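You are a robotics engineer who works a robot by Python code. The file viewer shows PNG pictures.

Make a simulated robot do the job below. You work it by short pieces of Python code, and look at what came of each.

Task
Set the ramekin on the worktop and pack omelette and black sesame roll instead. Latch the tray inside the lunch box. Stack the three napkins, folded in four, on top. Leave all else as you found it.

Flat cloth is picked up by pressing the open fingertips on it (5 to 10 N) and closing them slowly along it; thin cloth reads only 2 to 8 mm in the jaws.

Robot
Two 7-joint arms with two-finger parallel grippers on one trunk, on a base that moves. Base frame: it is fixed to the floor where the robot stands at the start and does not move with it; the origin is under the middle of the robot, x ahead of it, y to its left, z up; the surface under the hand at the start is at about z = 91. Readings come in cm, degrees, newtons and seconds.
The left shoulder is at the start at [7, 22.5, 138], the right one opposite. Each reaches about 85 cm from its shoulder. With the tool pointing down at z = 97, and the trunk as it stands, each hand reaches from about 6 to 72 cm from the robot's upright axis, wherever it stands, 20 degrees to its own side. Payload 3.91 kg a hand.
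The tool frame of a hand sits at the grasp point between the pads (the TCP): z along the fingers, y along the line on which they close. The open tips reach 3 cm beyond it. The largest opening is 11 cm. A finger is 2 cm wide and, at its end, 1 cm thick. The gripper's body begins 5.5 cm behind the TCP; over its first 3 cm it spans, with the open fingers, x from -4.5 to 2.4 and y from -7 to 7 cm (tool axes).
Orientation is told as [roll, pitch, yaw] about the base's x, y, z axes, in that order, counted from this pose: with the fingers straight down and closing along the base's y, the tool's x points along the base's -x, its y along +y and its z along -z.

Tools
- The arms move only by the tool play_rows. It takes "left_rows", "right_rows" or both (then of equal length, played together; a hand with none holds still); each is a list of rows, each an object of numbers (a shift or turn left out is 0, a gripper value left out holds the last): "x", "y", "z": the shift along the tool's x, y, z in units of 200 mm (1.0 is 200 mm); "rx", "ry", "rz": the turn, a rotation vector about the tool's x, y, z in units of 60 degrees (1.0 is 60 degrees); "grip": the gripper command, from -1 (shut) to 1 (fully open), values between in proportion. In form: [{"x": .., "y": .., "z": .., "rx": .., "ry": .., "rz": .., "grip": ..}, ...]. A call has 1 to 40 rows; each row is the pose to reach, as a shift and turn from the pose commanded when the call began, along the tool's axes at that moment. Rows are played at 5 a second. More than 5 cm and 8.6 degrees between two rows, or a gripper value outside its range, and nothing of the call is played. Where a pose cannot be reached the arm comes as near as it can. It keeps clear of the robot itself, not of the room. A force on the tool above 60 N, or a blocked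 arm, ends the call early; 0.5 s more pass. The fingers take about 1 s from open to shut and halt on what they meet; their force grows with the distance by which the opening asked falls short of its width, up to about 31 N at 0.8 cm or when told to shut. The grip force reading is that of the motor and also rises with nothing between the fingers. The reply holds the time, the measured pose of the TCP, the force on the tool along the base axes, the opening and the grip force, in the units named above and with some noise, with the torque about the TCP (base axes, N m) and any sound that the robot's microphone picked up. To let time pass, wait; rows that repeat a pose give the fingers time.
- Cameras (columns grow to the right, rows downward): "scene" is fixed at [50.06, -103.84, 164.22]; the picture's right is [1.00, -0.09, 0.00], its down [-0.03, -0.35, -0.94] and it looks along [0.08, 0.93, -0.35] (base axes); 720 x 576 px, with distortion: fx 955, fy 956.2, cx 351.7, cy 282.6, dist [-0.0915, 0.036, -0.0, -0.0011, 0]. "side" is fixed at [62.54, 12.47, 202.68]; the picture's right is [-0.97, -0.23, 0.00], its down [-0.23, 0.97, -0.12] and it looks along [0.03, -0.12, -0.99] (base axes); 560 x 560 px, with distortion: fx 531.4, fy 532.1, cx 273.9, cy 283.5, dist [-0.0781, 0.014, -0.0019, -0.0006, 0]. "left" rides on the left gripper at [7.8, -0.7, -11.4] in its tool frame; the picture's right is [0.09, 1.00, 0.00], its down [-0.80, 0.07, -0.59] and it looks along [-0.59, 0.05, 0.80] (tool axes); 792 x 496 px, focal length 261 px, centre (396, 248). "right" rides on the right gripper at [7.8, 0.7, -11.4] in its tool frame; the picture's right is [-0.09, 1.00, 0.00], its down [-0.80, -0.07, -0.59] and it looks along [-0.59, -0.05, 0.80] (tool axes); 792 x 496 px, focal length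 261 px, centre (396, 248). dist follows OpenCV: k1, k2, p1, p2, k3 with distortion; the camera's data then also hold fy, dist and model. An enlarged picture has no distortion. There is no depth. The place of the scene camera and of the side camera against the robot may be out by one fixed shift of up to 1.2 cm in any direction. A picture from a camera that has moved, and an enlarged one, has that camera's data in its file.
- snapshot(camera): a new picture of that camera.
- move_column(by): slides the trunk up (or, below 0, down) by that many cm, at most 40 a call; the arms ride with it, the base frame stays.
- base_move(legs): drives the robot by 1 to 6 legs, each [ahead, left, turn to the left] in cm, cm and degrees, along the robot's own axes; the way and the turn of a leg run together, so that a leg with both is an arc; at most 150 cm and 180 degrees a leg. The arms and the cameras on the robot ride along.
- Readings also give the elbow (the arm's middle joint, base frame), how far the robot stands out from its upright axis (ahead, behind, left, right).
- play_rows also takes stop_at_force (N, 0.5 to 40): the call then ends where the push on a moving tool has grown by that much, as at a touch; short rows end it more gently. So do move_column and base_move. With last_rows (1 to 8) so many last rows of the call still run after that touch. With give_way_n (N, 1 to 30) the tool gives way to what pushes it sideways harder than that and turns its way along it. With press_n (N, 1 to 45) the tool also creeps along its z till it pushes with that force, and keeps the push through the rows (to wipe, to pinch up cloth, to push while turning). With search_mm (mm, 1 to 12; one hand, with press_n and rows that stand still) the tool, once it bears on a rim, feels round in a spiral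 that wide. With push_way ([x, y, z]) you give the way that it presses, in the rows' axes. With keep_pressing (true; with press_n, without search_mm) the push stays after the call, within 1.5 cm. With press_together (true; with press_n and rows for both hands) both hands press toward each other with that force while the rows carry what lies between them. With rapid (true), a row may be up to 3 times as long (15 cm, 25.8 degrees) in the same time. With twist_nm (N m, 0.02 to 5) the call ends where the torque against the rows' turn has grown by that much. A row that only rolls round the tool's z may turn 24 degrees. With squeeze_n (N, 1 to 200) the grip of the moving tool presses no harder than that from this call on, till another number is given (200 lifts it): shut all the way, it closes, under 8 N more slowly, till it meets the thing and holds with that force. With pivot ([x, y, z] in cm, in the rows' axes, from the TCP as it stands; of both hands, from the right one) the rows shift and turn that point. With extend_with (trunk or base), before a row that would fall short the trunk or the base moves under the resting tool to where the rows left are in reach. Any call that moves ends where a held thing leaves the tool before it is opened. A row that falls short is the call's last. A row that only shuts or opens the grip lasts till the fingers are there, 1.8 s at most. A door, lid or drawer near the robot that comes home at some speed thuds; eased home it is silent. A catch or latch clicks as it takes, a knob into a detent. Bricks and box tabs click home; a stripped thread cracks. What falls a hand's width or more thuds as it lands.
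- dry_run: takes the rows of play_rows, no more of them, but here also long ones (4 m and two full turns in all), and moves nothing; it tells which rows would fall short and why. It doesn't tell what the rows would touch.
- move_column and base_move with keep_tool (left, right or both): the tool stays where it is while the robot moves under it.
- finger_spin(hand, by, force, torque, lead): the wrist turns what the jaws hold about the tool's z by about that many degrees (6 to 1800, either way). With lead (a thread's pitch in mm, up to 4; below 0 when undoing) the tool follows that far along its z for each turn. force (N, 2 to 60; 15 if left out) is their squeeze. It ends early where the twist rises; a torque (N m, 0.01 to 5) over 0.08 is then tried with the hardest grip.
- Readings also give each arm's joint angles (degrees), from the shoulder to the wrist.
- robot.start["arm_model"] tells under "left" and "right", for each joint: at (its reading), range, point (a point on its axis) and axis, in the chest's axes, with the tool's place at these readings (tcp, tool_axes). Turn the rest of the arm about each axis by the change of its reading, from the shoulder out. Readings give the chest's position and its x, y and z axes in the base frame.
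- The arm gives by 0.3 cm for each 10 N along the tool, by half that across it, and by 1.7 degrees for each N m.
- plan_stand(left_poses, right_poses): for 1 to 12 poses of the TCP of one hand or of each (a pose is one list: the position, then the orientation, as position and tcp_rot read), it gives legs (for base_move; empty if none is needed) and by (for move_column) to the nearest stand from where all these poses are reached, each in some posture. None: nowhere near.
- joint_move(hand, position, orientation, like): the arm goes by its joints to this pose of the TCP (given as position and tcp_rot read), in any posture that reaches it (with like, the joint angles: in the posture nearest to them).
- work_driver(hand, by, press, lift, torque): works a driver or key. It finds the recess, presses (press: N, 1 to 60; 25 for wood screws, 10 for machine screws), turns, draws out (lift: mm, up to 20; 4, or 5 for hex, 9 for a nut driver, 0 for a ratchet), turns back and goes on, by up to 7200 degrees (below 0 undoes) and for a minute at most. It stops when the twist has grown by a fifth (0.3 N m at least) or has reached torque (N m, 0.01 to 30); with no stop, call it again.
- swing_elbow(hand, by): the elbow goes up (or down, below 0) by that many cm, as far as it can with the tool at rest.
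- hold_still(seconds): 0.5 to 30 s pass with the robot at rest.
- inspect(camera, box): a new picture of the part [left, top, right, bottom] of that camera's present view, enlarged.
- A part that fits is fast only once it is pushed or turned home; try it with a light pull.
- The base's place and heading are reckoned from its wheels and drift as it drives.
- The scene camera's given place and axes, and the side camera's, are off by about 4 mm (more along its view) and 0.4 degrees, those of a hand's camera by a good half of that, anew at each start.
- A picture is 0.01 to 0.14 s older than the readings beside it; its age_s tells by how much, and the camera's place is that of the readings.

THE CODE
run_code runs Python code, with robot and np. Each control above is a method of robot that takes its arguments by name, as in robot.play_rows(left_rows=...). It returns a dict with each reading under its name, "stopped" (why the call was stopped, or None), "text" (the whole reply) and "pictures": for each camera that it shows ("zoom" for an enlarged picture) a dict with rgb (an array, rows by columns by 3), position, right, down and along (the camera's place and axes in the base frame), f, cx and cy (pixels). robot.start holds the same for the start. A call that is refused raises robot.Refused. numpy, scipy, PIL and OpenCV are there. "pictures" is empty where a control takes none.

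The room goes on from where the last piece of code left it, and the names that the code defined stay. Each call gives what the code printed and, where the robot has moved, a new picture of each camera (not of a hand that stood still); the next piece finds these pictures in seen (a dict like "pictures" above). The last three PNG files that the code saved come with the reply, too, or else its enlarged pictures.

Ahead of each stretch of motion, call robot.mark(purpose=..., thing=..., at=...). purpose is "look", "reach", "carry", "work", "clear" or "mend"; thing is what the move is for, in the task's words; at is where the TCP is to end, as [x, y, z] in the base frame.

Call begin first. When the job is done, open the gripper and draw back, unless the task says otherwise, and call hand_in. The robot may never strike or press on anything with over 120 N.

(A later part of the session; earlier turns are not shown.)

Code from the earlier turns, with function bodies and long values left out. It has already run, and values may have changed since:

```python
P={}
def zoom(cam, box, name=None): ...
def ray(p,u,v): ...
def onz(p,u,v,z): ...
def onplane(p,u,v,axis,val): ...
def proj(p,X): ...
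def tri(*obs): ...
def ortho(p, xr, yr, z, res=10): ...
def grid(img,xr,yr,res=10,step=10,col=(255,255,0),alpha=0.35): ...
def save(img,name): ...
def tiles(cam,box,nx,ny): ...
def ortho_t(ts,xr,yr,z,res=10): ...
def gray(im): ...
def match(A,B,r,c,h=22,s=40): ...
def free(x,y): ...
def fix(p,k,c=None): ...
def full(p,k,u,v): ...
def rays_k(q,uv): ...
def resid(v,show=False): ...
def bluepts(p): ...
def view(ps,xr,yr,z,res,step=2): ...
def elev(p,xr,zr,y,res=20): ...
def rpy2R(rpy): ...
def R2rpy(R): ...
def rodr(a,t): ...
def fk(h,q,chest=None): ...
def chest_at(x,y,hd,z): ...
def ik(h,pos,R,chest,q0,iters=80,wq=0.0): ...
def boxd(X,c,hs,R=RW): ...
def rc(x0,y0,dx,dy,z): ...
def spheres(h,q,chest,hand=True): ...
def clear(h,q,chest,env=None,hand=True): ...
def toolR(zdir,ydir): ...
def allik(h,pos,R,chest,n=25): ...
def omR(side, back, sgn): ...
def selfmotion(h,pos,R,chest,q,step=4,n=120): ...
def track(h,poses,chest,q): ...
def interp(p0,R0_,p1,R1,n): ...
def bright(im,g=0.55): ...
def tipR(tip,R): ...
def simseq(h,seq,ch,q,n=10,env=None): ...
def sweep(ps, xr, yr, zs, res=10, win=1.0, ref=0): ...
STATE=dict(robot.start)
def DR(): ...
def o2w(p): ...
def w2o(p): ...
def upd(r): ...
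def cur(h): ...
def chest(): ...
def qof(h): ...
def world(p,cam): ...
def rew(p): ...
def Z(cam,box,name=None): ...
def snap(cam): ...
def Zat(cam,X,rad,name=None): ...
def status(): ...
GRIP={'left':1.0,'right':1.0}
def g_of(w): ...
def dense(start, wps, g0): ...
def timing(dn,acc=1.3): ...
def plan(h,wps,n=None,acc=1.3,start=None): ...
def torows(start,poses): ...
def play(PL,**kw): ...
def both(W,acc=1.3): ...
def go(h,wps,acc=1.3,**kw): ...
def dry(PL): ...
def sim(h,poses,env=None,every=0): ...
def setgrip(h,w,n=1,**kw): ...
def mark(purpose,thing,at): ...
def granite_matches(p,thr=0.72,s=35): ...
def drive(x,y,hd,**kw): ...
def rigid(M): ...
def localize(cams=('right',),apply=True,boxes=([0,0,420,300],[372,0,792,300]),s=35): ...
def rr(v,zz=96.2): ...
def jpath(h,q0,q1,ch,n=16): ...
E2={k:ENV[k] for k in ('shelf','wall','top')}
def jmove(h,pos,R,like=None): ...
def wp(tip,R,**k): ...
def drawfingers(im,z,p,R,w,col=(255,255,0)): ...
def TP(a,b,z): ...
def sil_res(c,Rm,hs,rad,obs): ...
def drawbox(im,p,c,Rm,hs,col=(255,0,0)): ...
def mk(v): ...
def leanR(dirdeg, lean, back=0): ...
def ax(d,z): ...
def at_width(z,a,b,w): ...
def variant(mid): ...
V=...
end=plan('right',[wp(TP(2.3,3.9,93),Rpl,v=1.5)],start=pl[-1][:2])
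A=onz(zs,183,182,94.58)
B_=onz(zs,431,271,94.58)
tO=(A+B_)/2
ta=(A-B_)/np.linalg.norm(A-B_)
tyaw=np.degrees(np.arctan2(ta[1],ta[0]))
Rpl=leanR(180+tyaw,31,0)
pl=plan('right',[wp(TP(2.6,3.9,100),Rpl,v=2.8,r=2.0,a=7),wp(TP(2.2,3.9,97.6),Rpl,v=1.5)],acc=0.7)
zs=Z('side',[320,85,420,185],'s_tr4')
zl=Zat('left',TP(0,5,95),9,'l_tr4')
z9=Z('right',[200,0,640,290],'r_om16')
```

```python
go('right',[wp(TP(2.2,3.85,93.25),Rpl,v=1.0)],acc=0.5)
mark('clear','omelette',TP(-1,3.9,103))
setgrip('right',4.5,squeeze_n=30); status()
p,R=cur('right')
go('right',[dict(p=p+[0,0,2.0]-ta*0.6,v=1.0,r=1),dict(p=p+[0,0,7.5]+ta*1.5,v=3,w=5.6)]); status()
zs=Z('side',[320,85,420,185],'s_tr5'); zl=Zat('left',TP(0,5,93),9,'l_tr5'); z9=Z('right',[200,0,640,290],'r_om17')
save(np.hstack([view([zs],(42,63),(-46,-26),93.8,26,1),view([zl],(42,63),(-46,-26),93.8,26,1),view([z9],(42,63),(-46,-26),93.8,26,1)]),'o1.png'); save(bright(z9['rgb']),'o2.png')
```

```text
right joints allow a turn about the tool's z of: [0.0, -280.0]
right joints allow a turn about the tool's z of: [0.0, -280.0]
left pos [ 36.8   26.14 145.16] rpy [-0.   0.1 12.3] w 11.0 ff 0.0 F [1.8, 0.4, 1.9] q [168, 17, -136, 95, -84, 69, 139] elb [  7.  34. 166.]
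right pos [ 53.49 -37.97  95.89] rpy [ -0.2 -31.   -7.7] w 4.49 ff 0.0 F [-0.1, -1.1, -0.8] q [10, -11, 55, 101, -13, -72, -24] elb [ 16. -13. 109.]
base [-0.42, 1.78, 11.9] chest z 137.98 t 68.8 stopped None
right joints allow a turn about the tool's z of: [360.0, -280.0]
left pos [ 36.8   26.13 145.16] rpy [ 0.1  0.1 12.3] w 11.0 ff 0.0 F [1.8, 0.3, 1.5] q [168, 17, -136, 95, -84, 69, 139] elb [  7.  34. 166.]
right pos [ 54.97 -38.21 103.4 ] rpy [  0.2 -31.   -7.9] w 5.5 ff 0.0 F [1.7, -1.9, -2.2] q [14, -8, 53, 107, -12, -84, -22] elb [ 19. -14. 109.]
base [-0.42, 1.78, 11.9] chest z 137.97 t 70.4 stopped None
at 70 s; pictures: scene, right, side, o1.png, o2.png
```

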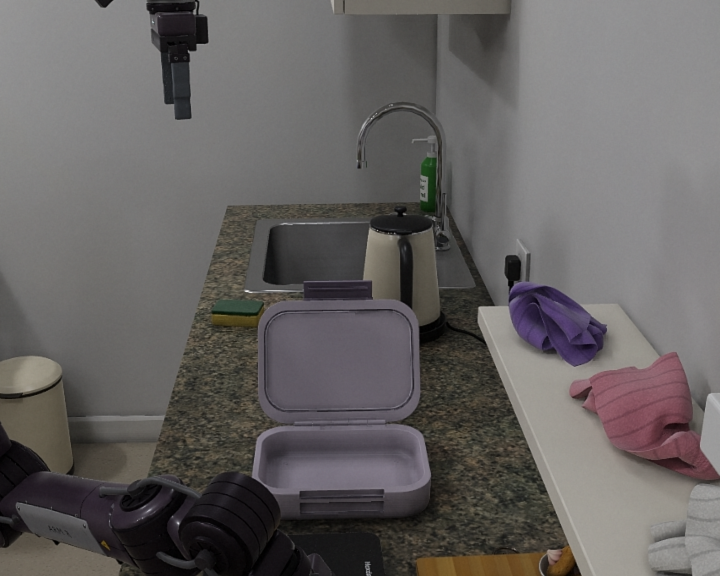

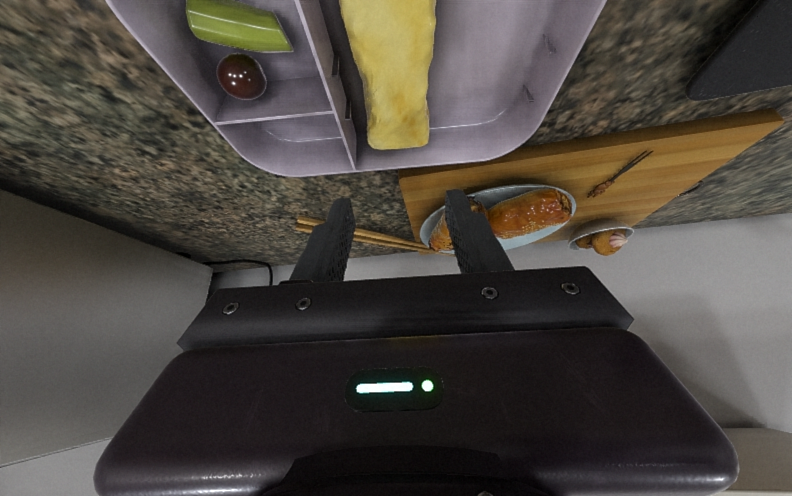

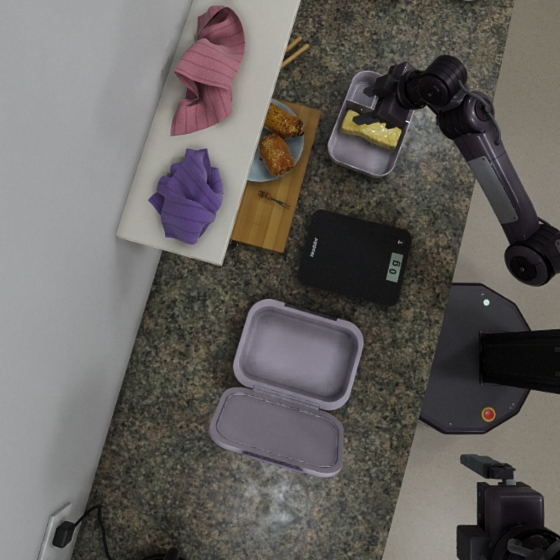

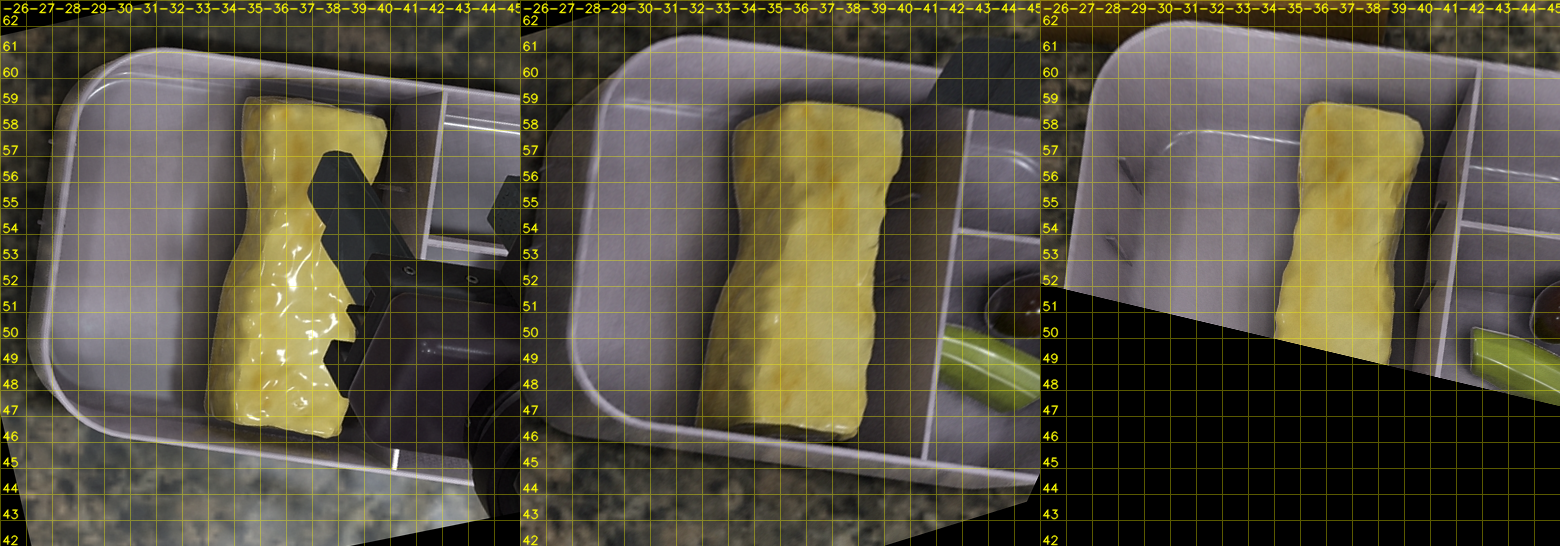

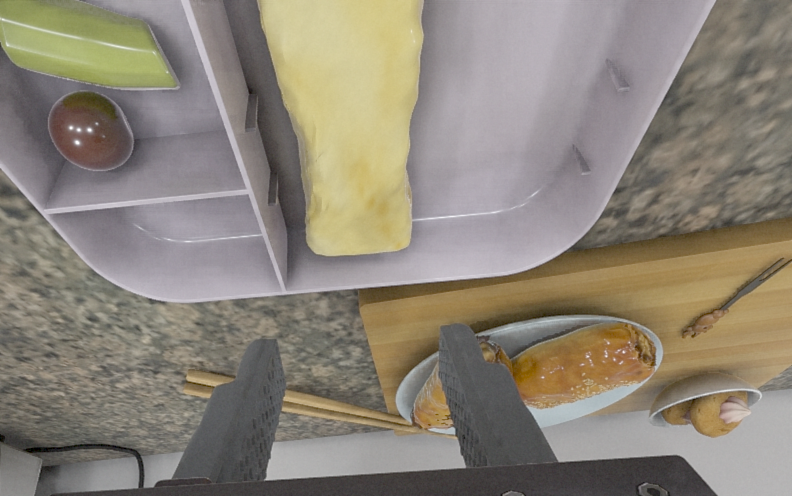

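```python
zs=Z('side',[235,90,325,190],'s_roll'); zl=Zat('left',[73,-30,95],8,'l_roll'); zr=Zat('right',[73,-31,95],7,'r_roll')
save(np.hstack([view([zs],(64,82),(-40,-22),95.0,36,1),view([zl],(64,82),(-40,-22),95.0,36,1)]),'o1.png'); save(bright(zr['rgb'],0.8),'o2.png')
```

```text
at 70 s; pictures: o1.png, o2.png
```

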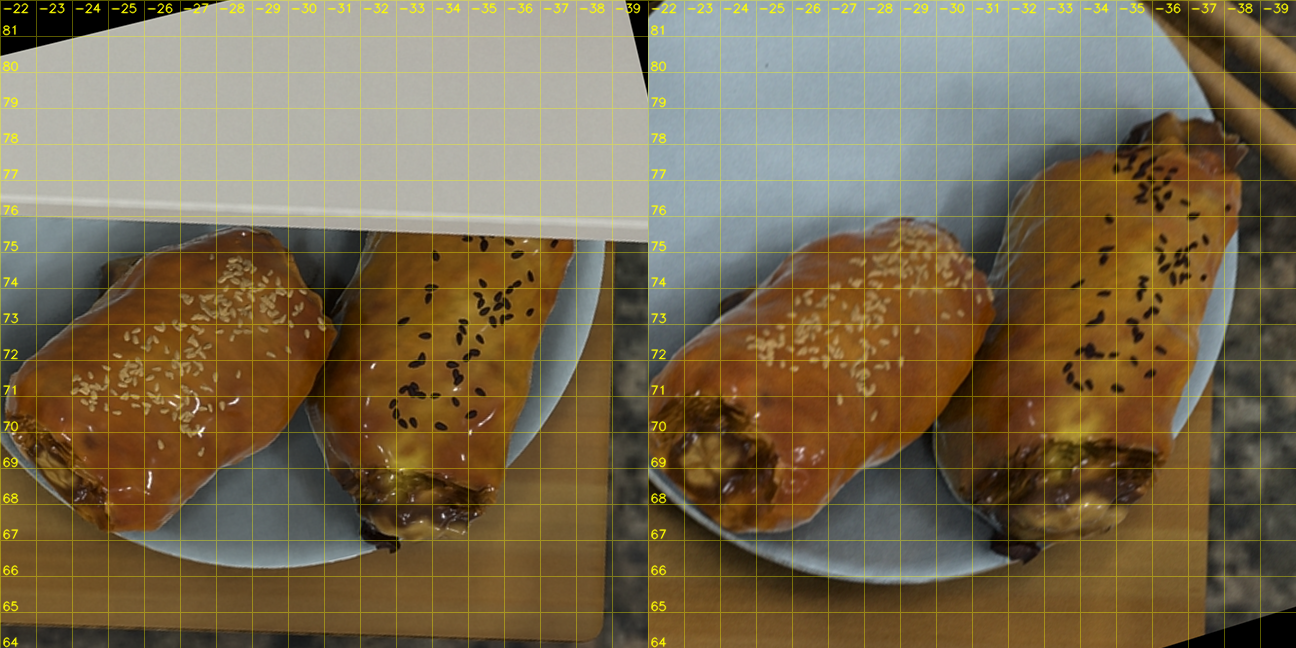

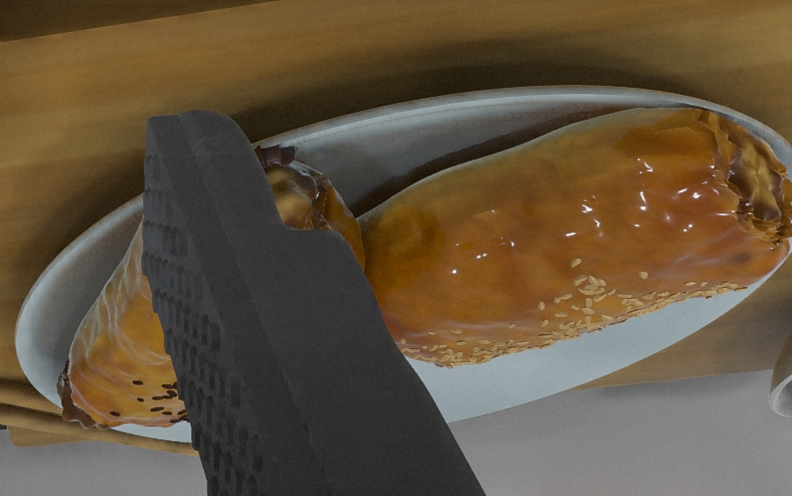

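```python
Rr=leanR(162.5,27)
mark('reach','black sesame roll',tipR([73.8,-34.4,94.5],Rr)[0])
pl=plan('right',[wp([67,-34,101],Rr,r=4,w=6.2),wp([73.8,-34.4,98.3],Rr,v=2)])
dry({'right':pl}); sim('right',pl,E2)
play({'right':pl}); status()
zr=Z('right',[270,60,560,280],'r_roll2'); save(bright(zr['rgb'],0.7),'o1.png')
H,Sc=sweep([zr,P['r_roll']],(64,82),(-42,-26),np.arange(92,98.5,0.1),20,0.8)
H2,Sc2=sweep([zr,P['l_roll']],(64,82),(-42,-26),np.arange(92,98.5,0.1),20,0.9)
for H_,S_ in ((H2,Sc2),):
  print('    ',' '.join(f'{y:5.1f}' for y in np.arange(-29,-40,-.5)))
  for x in np.arange(78,67,-1):
    print(f'{x:4.0f}',' '.join((f'{H_[int((82-x)*20),int((-26-y)*20)]:5.1f}' if S_[int((82-x)*20),int((-26-y)*20)]>0.55 else '    .') for y in np.arange(-29,-40,-.5)))
```

```text
dry: every row is in reach
sim right 9 rows; end q [ 31.  15.  21.  65.   4. -72.   1.] maxerr 0.01 clear (3.3, 'shelf', 'j6', 8)
right joints allow a turn about the tool's z of: [320.0, -320.0]
left pos [ 36.84  26.09 145.17] rpy [ 0.1  0.1 12.3] w 11.0 ff 0.1 F [1.2, 0.1, 1.4] q [168, 17, -136, 95, -84, 69, 139] elb [  7.  34. 166.]
right pos [ 72.56 -33.91 100.84] rpy [  0.1 -26.7 -17.4] w 6.2 ff 0.1 F [0.0, -1.9, -2.5] q [31, 14, 21, 65, 4, -72, 0] elb [ 29. -23. 114.]
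base [-0.42, 1.78, 11.9] chest z 137.97 t 73.2 stopped None
     -29.0 -29.5 -30.0 -30.5 -31.0 -31.5 -32.0 -32.5 -33.0 -33.5 -34.0 -34.5 -35.0 -35.5 -36.0 -36.5 -37.0 -37.5 -38.0 -38.5 -39.0 -39.5
  78     .     .  93.5     .     .  93.3  93.3     .     .     .  95.8     .     .     .  97.0  97.0  96.9  96.9  96.8     .     .     .
  77     .  94.6  94.3     .     .     .     .     .     .     .     .     .     .  97.7  97.3  97.2  97.1  97.1  97.1  97.0     .     .
  76  95.6  95.5     .     .     .  94.7  94.7     .     .     .     .  94.8     .     .     .  97.6  97.5  97.3  97.2  97.1     .  94.4
  75     .     .  96.2     .     .     .     .     .     .     .     .     .     .     .  98.2  98.0  97.9  97.7  97.5  95.1     .     .
  74     .     .     .     .     .     .     .     .     .     .     .     .     .     .     .     .     .  95.3  94.9  94.9     .     .
  73     .     .     .     .     .     .     .     .  96.9  97.1     .     .     .     .     .     .     .  95.0  94.9  94.9  94.6     .
  72     .     .     .  95.7  95.7     .     .  96.9  97.0  97.1     .     .     .     .     .     .     .  94.9  94.9     .     .     .
  71     .     .     .     .     .  96.8  96.9  96.9  97.0  97.1  97.1     .     .     .     .     .  94.8  94.8  97.8     .     .     .
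  70  94.5  94.6     .     .     .  96.8  96.9  96.9  97.0  97.0  97.0     .     .     .     .     .  94.8  94.8  93.2  93.6  93.0  96.3
  69     .     .     .     .     .     .  96.6  96.7  96.7  96.8  96.9     .     .     .     .     .     .     .  92.7  93.5  92.9  93.2
  68     .     .     .     .     .     .  96.1     .  96.8  97.0  96.8     .     .     .     .  92.0     .  93.1  93.1  93.5  92.9  94.1
at 73 s; pictures: scene, right, side, o1.png
```

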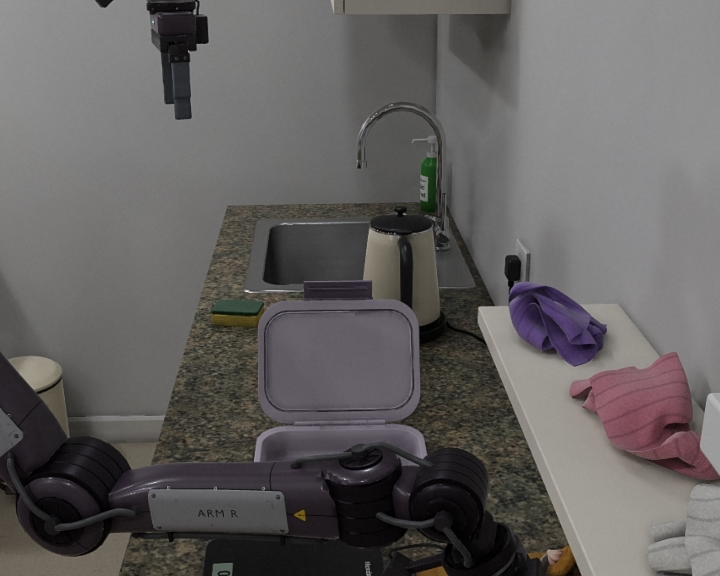

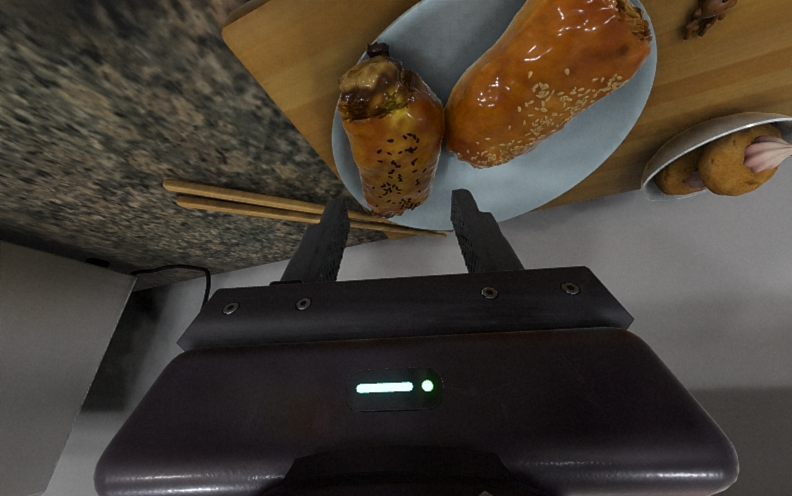

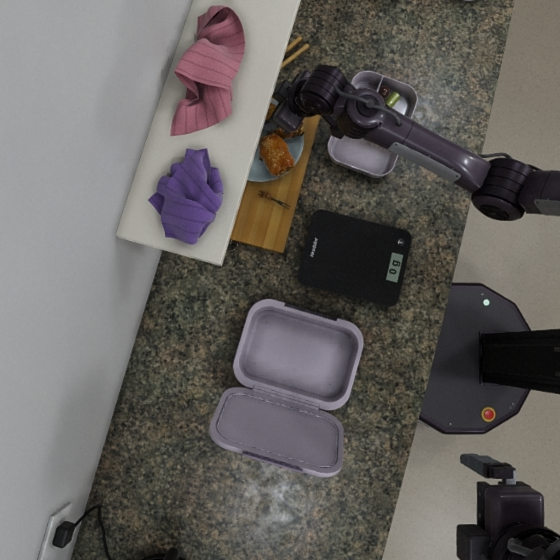

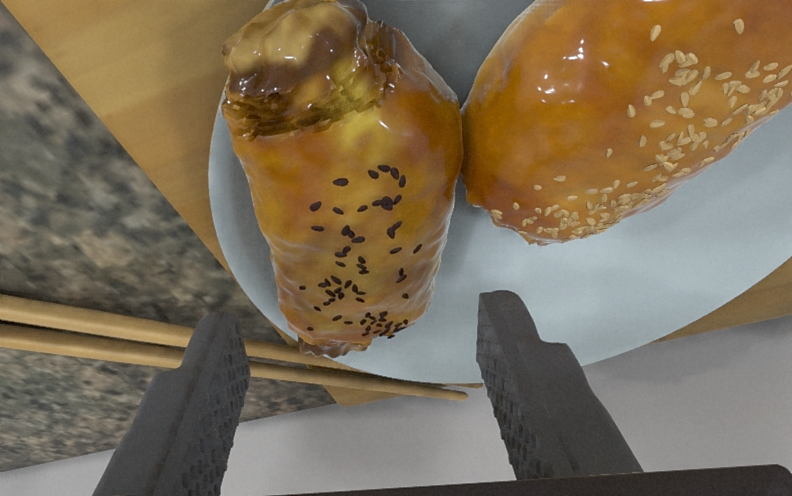

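```python
zr=P['r_roll2']; zs=P['s_roll']; zl=P['l_roll']
sd=lambda x,y:proj(zs,[x,y,95.0])[0]
print('seed near', tri((zr,340,182),(zs,*sd(70.15,-34.25))))
save(np.hstack([view([zr],(64,82),(-40,-26),zz,36,1) for zz in (94.6,95.3)]+[view([zr],(64,82),(-40,-26),96.8,36,1)]),'o1.png')
save(np.hstack([view([zs],(64,82),(-40,-26),96.8,36,1),view([zl],(64,82),(-40,-26),96.8,36,1)]),'o2.png')
```

```text
seed near (array([ 70.  , -33.32,  96.84]), array([0.12, 0.12]))
at 73 s; pictures: o1.png, o2.png
```

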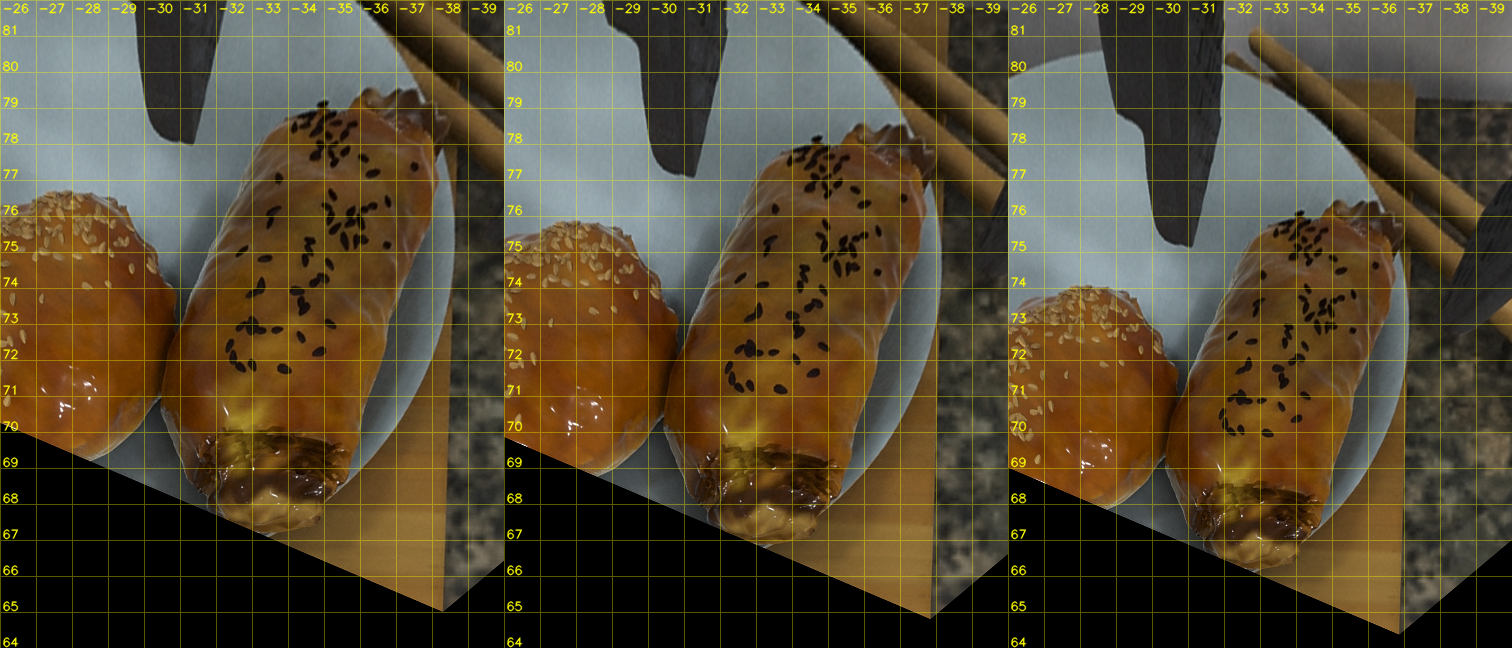

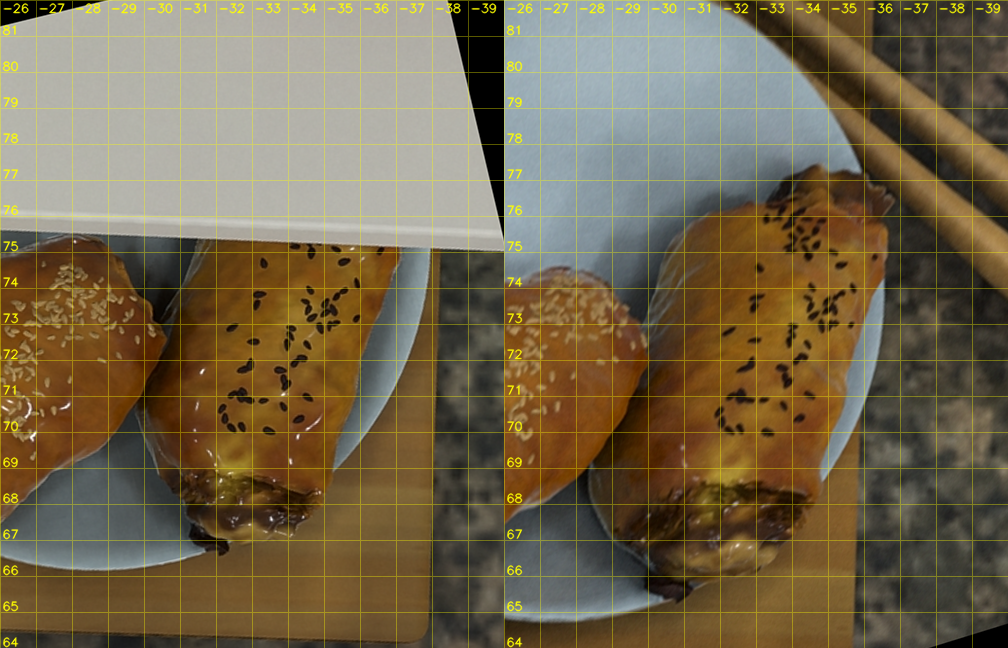

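```python
ur=np.array([np.cos(np.radians(-19)),np.sin(np.radians(-19)),0]); cr=np.array([73.4,-34.0,0])
Rr=leanR(161,25,4); print('right finger dz',(Rr@[0,-1,0])[2])
if (Rr@[0,-1,0])[2]<0: Rr=leanR(161,25,-4)
go('right',[wp(cr+ur*1.4+[0,0,96.6],Rr,v=1,r=0.5,w=5.85),wp(cr+ur*1.1+[0,0,94.7],Rr,v=0.5,r=0.4),wp(cr+[0,0,94.45],Rr,v=0.4)],stop_at_force=7)
p,R=cur('right'); print('tip',p+3*R[:,2],STATE['right_force'])
za=Z('right',[270,90,560,290])
mark('carry','black sesame roll',TP(0,9.5,95))
setgrip('right',3.8,n=2,squeeze_n=11); status()
zb=Z('right',[270,90,560,290],'r_roll3'); save(np.hstack([bright(za['rgb'],0.7),bright(zb['rgb'],0.7)]),'o1.png')
```

```text
right finger dz 0.06975647374412533
right joints allow a turn about the tool's z of: [310.0, -320.0]
tip [ 73.42 -34.04  94.51] [2.1, -0.5, -0.4]
right joints allow a turn about the tool's z of: [310.0, -320.0]
left pos [ 36.82  26.1  145.17] rpy [ 0.1  0.1 12.3] w 11.0 ff 0.0 F [1.5, 0.4, 1.3] q [168, 17, -136, 95, -84, 69, 139] elb [  7.  34. 166.]
right pos [ 72.22 -33.42  97.17] rpy [ -4.8 -25.1 -17.1] w 3.79 ff 3.7 F [0.7, 0.0, -1.0] q [31, 16, 14, 59, 8, -69, 3] elb [ 29. -24. 114.]
base [-0.42, 1.78, 11.9] chest z 137.98 t 78.1 stopped None
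at 78 s; pictures: scene, right, side, o1.png
```

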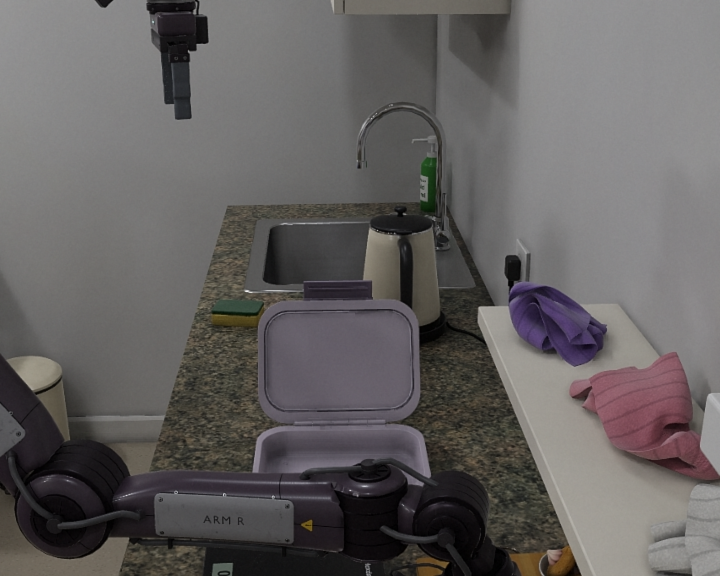

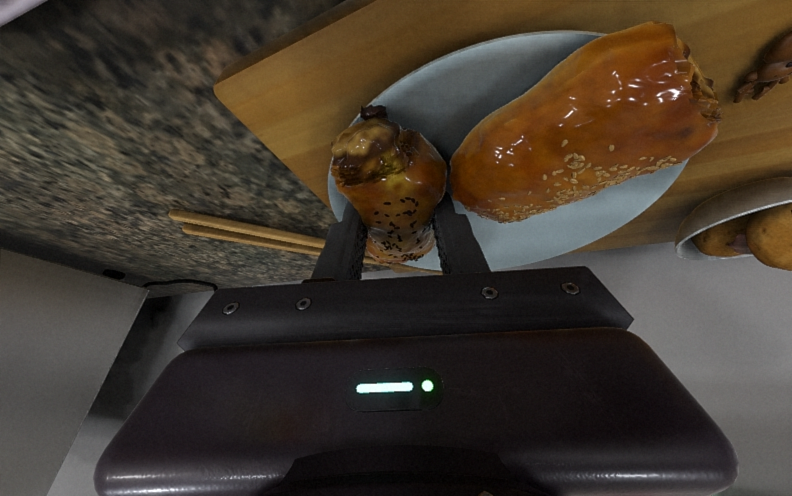

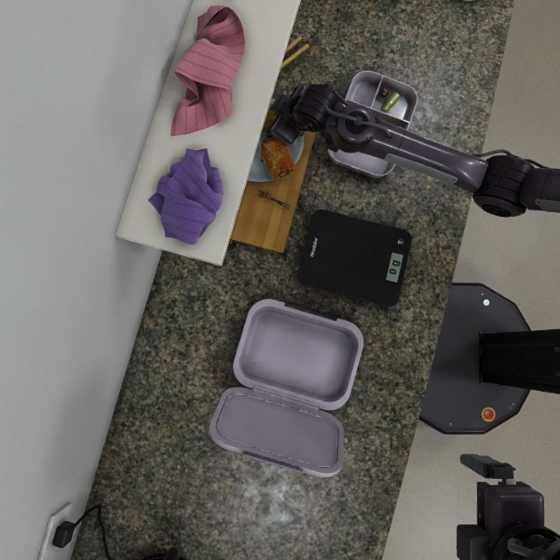

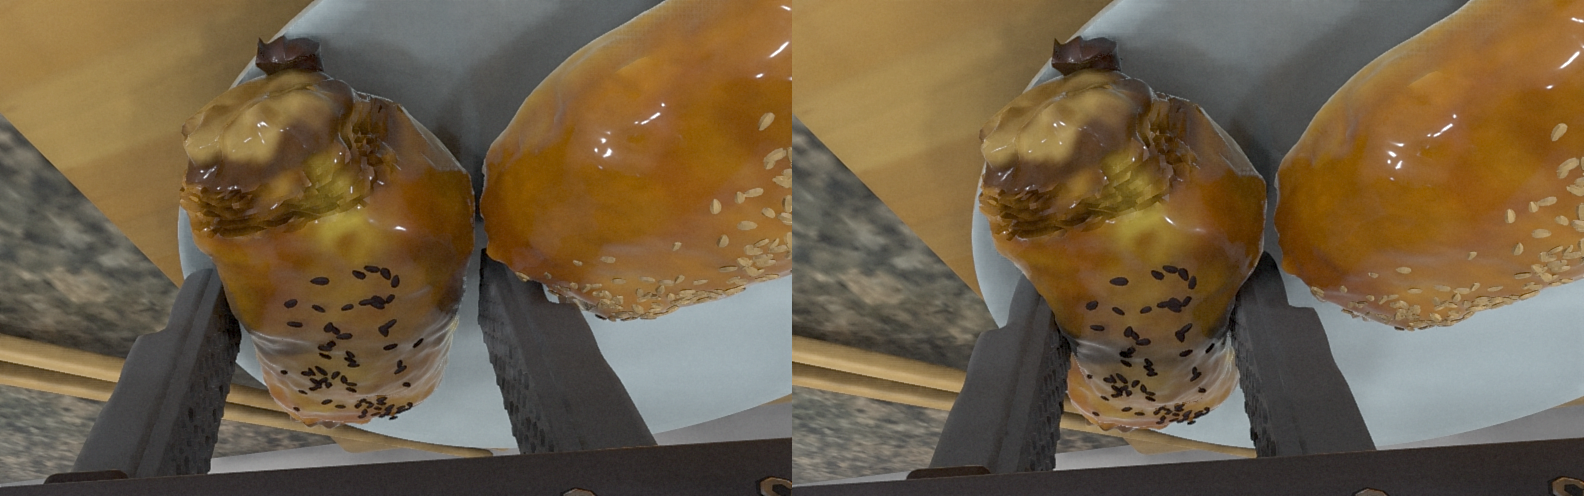

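```python
p,R=cur('right'); GRIP['right']=g_of(3.35)
pl=[(p,R,GRIP['right'])]*2+plan('right',[dict(p=p+[-0.2,-0.2,2.2],v=0.6,r=0.8),dict(p=p+[-1.5,-0.4,4.6],R=leanR(163,24,0),v=0.9)],acc=0.35)
sim('right',pl,E2)
play({'right':pl},squeeze_n=8.5); status()
zb=Z('right',[270,40,560,290],'r_roll4'); zl=Zat('left',[71,-34,98],8,'l_roll4'); save(np.hstack([bright(zb['rgb'],0.7),bright(zl['rgb'],0.8)]),'o1.png')
```

```text
sim right 10 rows; end q [ 30.  14.  22.  70.   4. -78.  -1.] maxerr 0.01 clear (3.5, 'shelf', 'j6', 5)
right joints allow a turn about the tool's z of: [320.0, -280.0]
left pos [ 36.84  26.08 145.17] rpy [ 0.1  0.1 12.3] w 11.0 ff 0.0 F [1.2, 0.2, 1.4] q [168, 17, -136, 95, -84, 69, 139] elb [  7.  34. 166.]
right pos [ 70.7  -33.81 101.79] rpy [  0.1 -24.  -16.8] w 3.47 ff 3.8 F [1.6, -1.5, -2.6] q [30, 14, 22, 70, 4, -78, -1] elb [ 28. -23. 114.]
base [-0.42, 1.78, 11.9] chest z 137.97 t 80.7 stopped None
at 81 s; pictures: scene, right, side, o1.png
```

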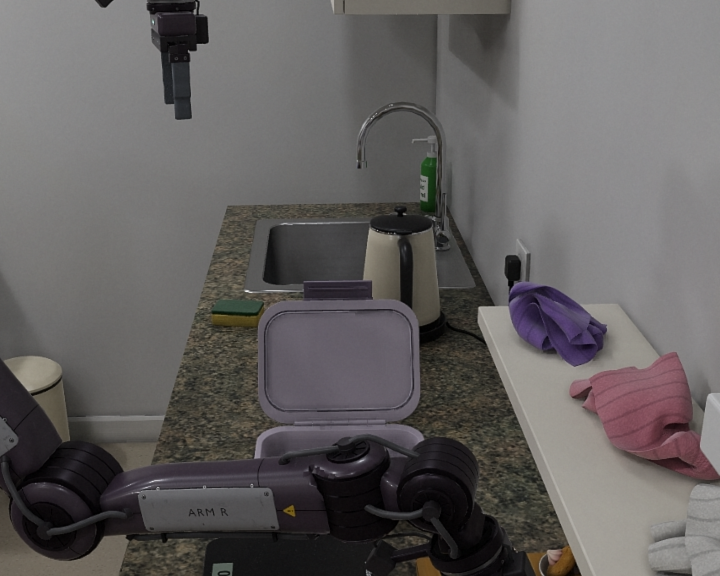

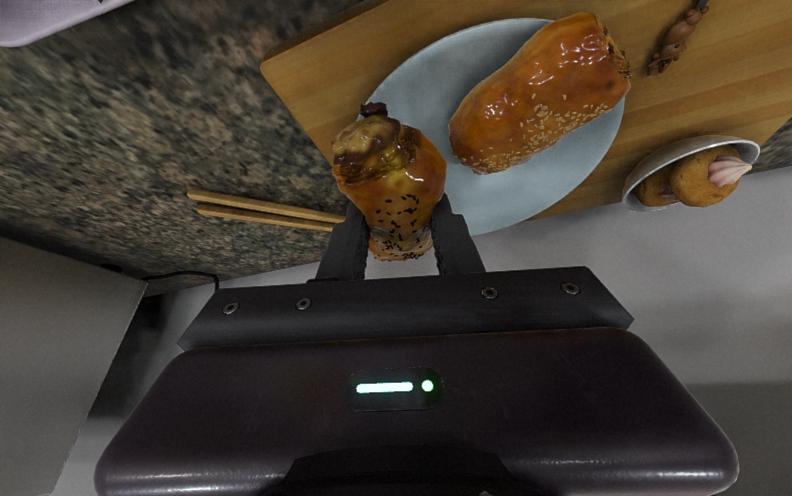

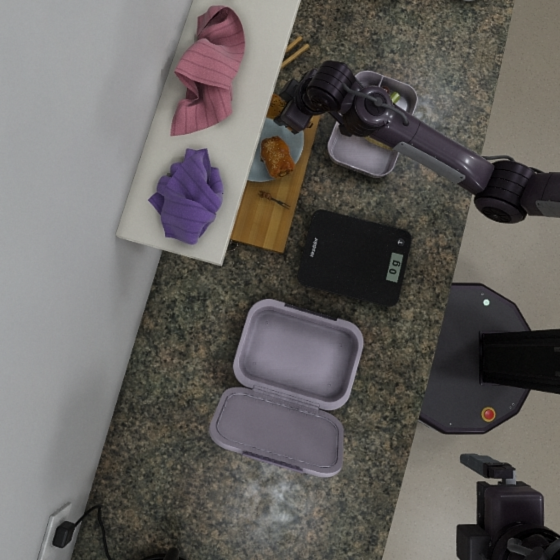

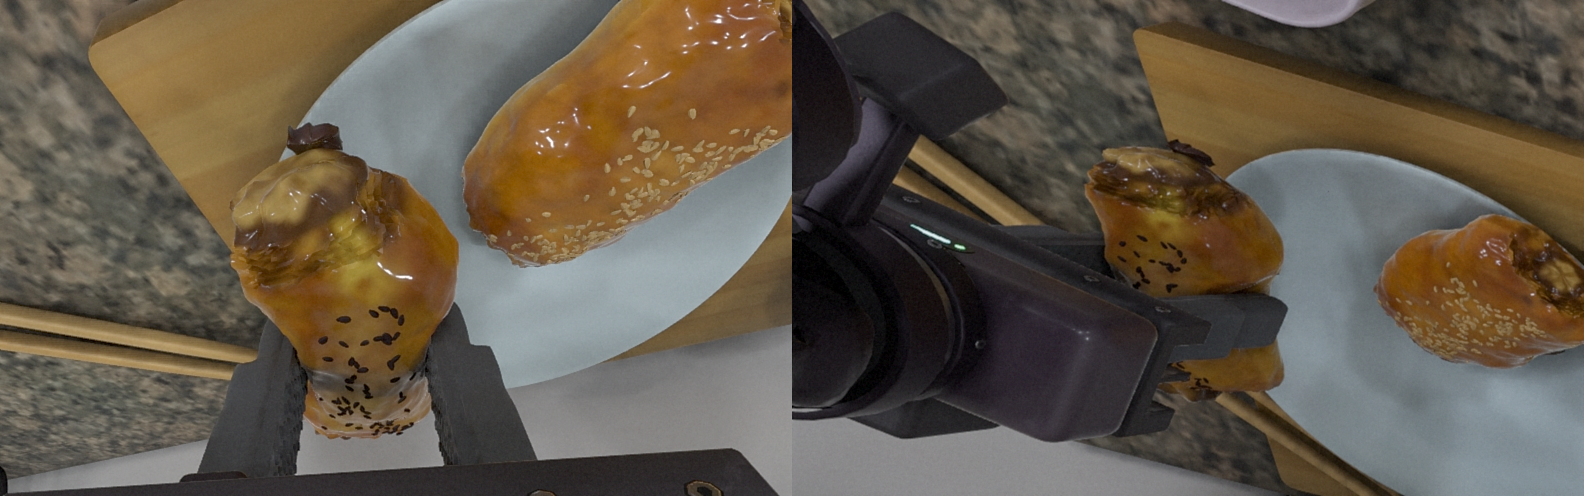

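```python
Rq=leanR(180+tyaw+1,24,0)
pl=plan('right',[wp(TP(3.0,9.6,100),Rq,v=2.5,r=2.5),wp(TP(0.95,9.6,96.9),Rq,v=1.5)],acc=0.6)
dry({'right':pl+plan('right',[wp(TP(0.95,9.5,92.6),Rq)],start=pl[-1][:2])})
play({'right':pl}); status()
zb=Z('right',[200,0,640,290],'r_roll5'); zl=Zat('left',TP(0,7,95),9,'l_roll5'); zs=Z('side',[320,85,420,185])
save(np.hstack([view([zs],(42,63),(-44,-24),96.8,26,1),view([zl],(42,63),(-44,-24),96.8,26,1),view([zb],(42,63),(-44,-24),97,26,1)]),'o1.png'); save(bright(zb['rgb'],0.8),'o2.png')
```

```text
dry: every row is in reach
right joints allow a turn about the tool's z of: [200.0, -280.0]
left pos [ 36.8   26.14 145.16] rpy [-0.   0.1 12.3] w 11.0 ff 0.0 F [1.2, 0.1, 1.5] q [168, 17, -136, 95, -84, 69, 139] elb [  7.  34. 166.]
right pos [ 53.29 -32.32  99.64] rpy [ -0.1 -24.2  -6.5] w 3.47 ff 3.2 F [1.5, -0.3, -1.7] q [4, -7, 39, 109, -6, -84, -15] elb [ 14. -15. 108.]
base [-0.42, 1.78, 11.9] chest z 137.97 t 83.9 stopped None
at 84 s; pictures: scene, right, side, o1.png, o2.png
```

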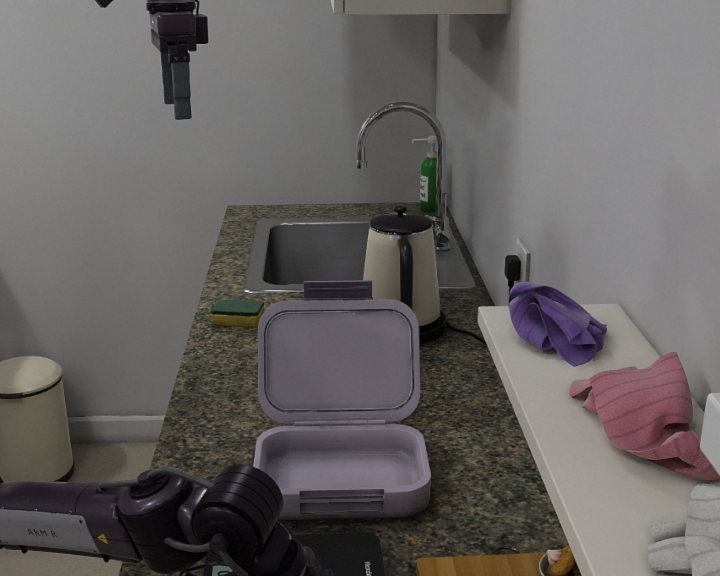

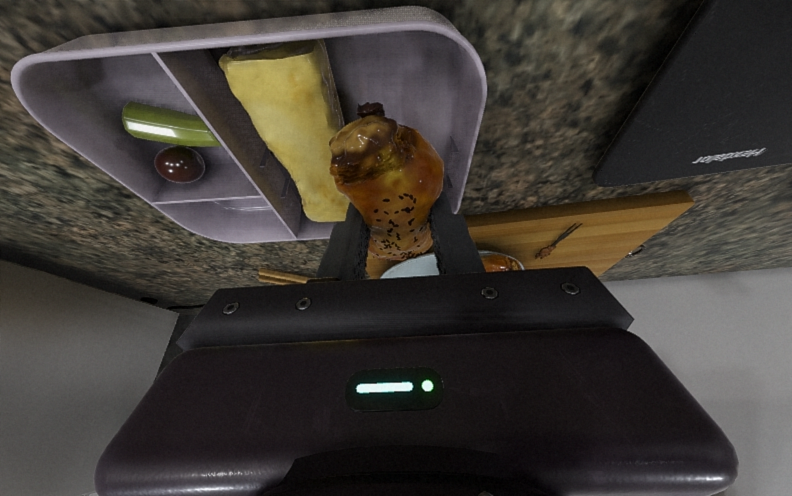

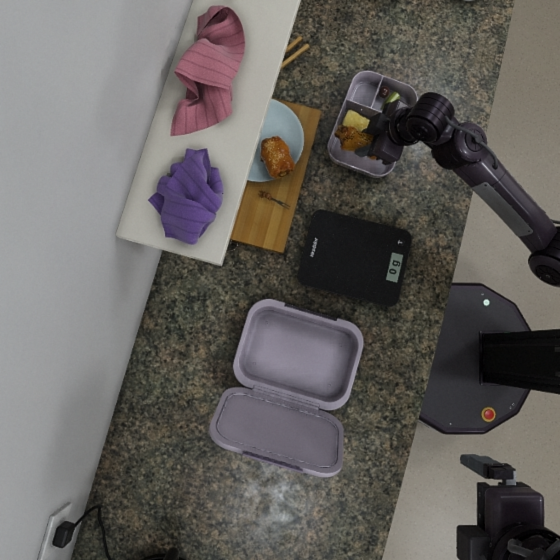

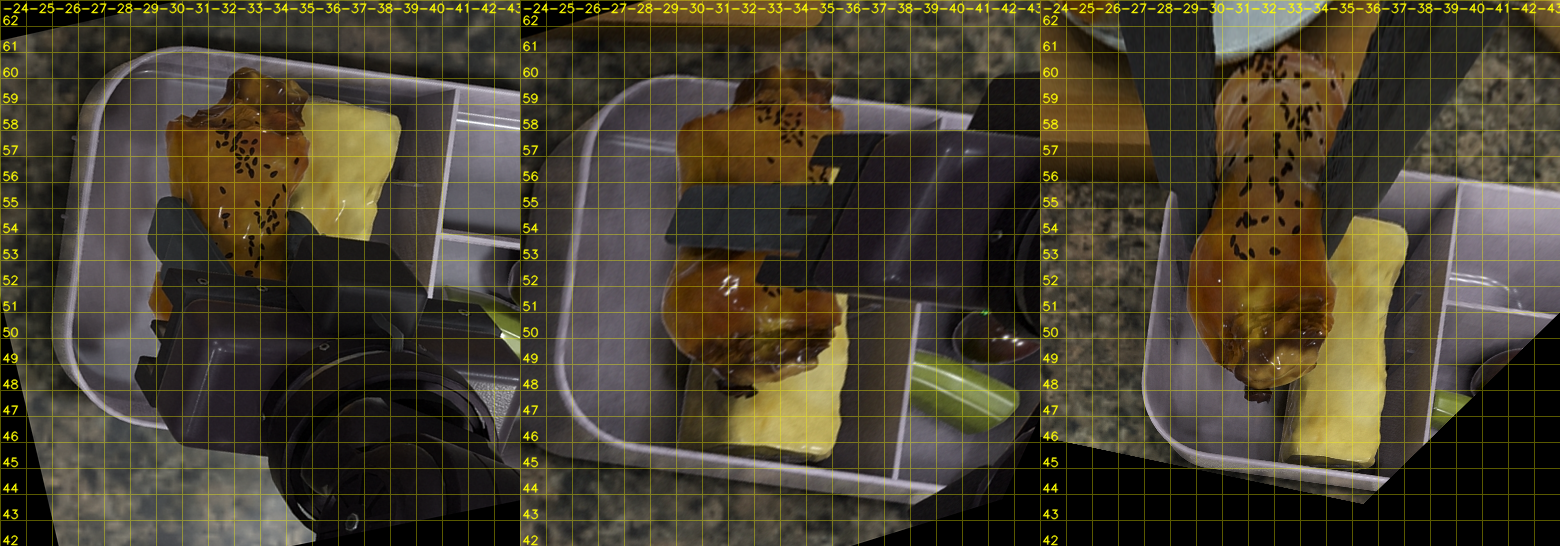

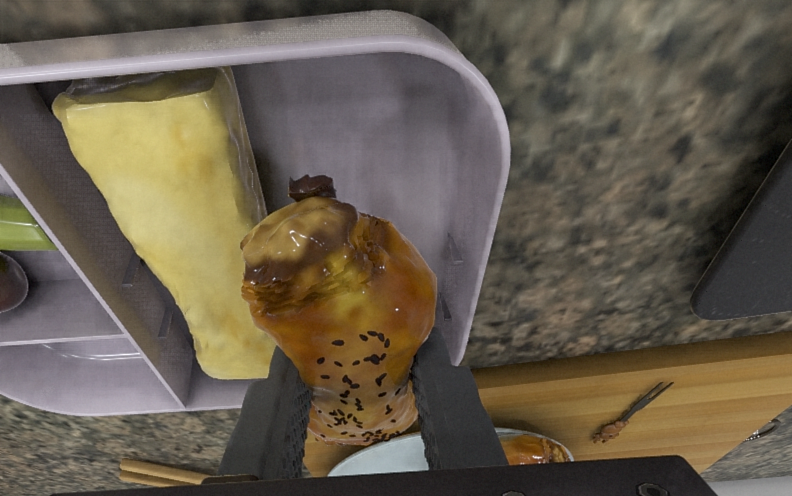

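```python
go('right',[wp(TP(0.4,9.6,95.8),Rq,v=0.8,r=0.5),wp(TP(0.4,9.55,92.65),Rq,v=0.7)],acc=0.5); print(STATE['right_force'])
mark('clear','black sesame roll',TP(0,5,104))
pl=plan('right',[wp(TP(0.4,9.25,92.8),Rq,w=5.4)],n=4); pl+=[pl[-1]]
play({'right':pl},squeeze_n=31); print(STATE['right_force'],STATE['right_width'])
go('right',[wp(TP(0.0,9.3,94.6),Rq,v=0.7,r=0.5,w=5.7),wp(TP(-0.3,9.3,98.5),Rq,v=2,w=6.2)]); status()
zb=Z('right',[200,0,640,290],'r_roll6'); zl=Zat('left',TP(0,5,94),10,'l_roll6'); zs=Z('side',[320,65,436,185])
save(np.hstack([view([zs],(42,63),(-50,-26),94.55,22,1),view([zl],(42,63),(-50,-26),94.55,22,1),view([zb],(42,63),(-50,-26),94.55,22,1)]),'o1.png'); save(bright(zb['rgb'],0.8),'o2.png')
```

```text
right joints allow a turn about the tool's z of: [40.0, -280.0]
[0.2, -0.6, 1.2]
right joints allow a turn about the tool's z of: [30.0, -280.0]
[1.3, -1.0, -1.4] 5.38
right joints allow a turn about the tool's z of: [260.0, -220.0]
left pos [ 36.8   26.15 145.15] rpy [-0.   0.1 12.3] w 11.0 ff 0.0 F [1.2, 0.0, 1.5] q [168, 17, -136, 95, -84, 69, 139] elb [  7.  34. 166.]
right pos [ 51.97 -32.33 101.21] rpy [ -0.1 -23.9  -6.5] w 6.08 ff 0.1 F [1.7, -0.8, -1.3] q [4, -9, 40, 113, -7, -88, -16] elb [ 14. -15. 108.]
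base [-0.42, 1.78, 11.9] chest z 137.97 t 88.3 stopped None
at 88 s; pictures: scene, right, side, o1.png, o2.png
```

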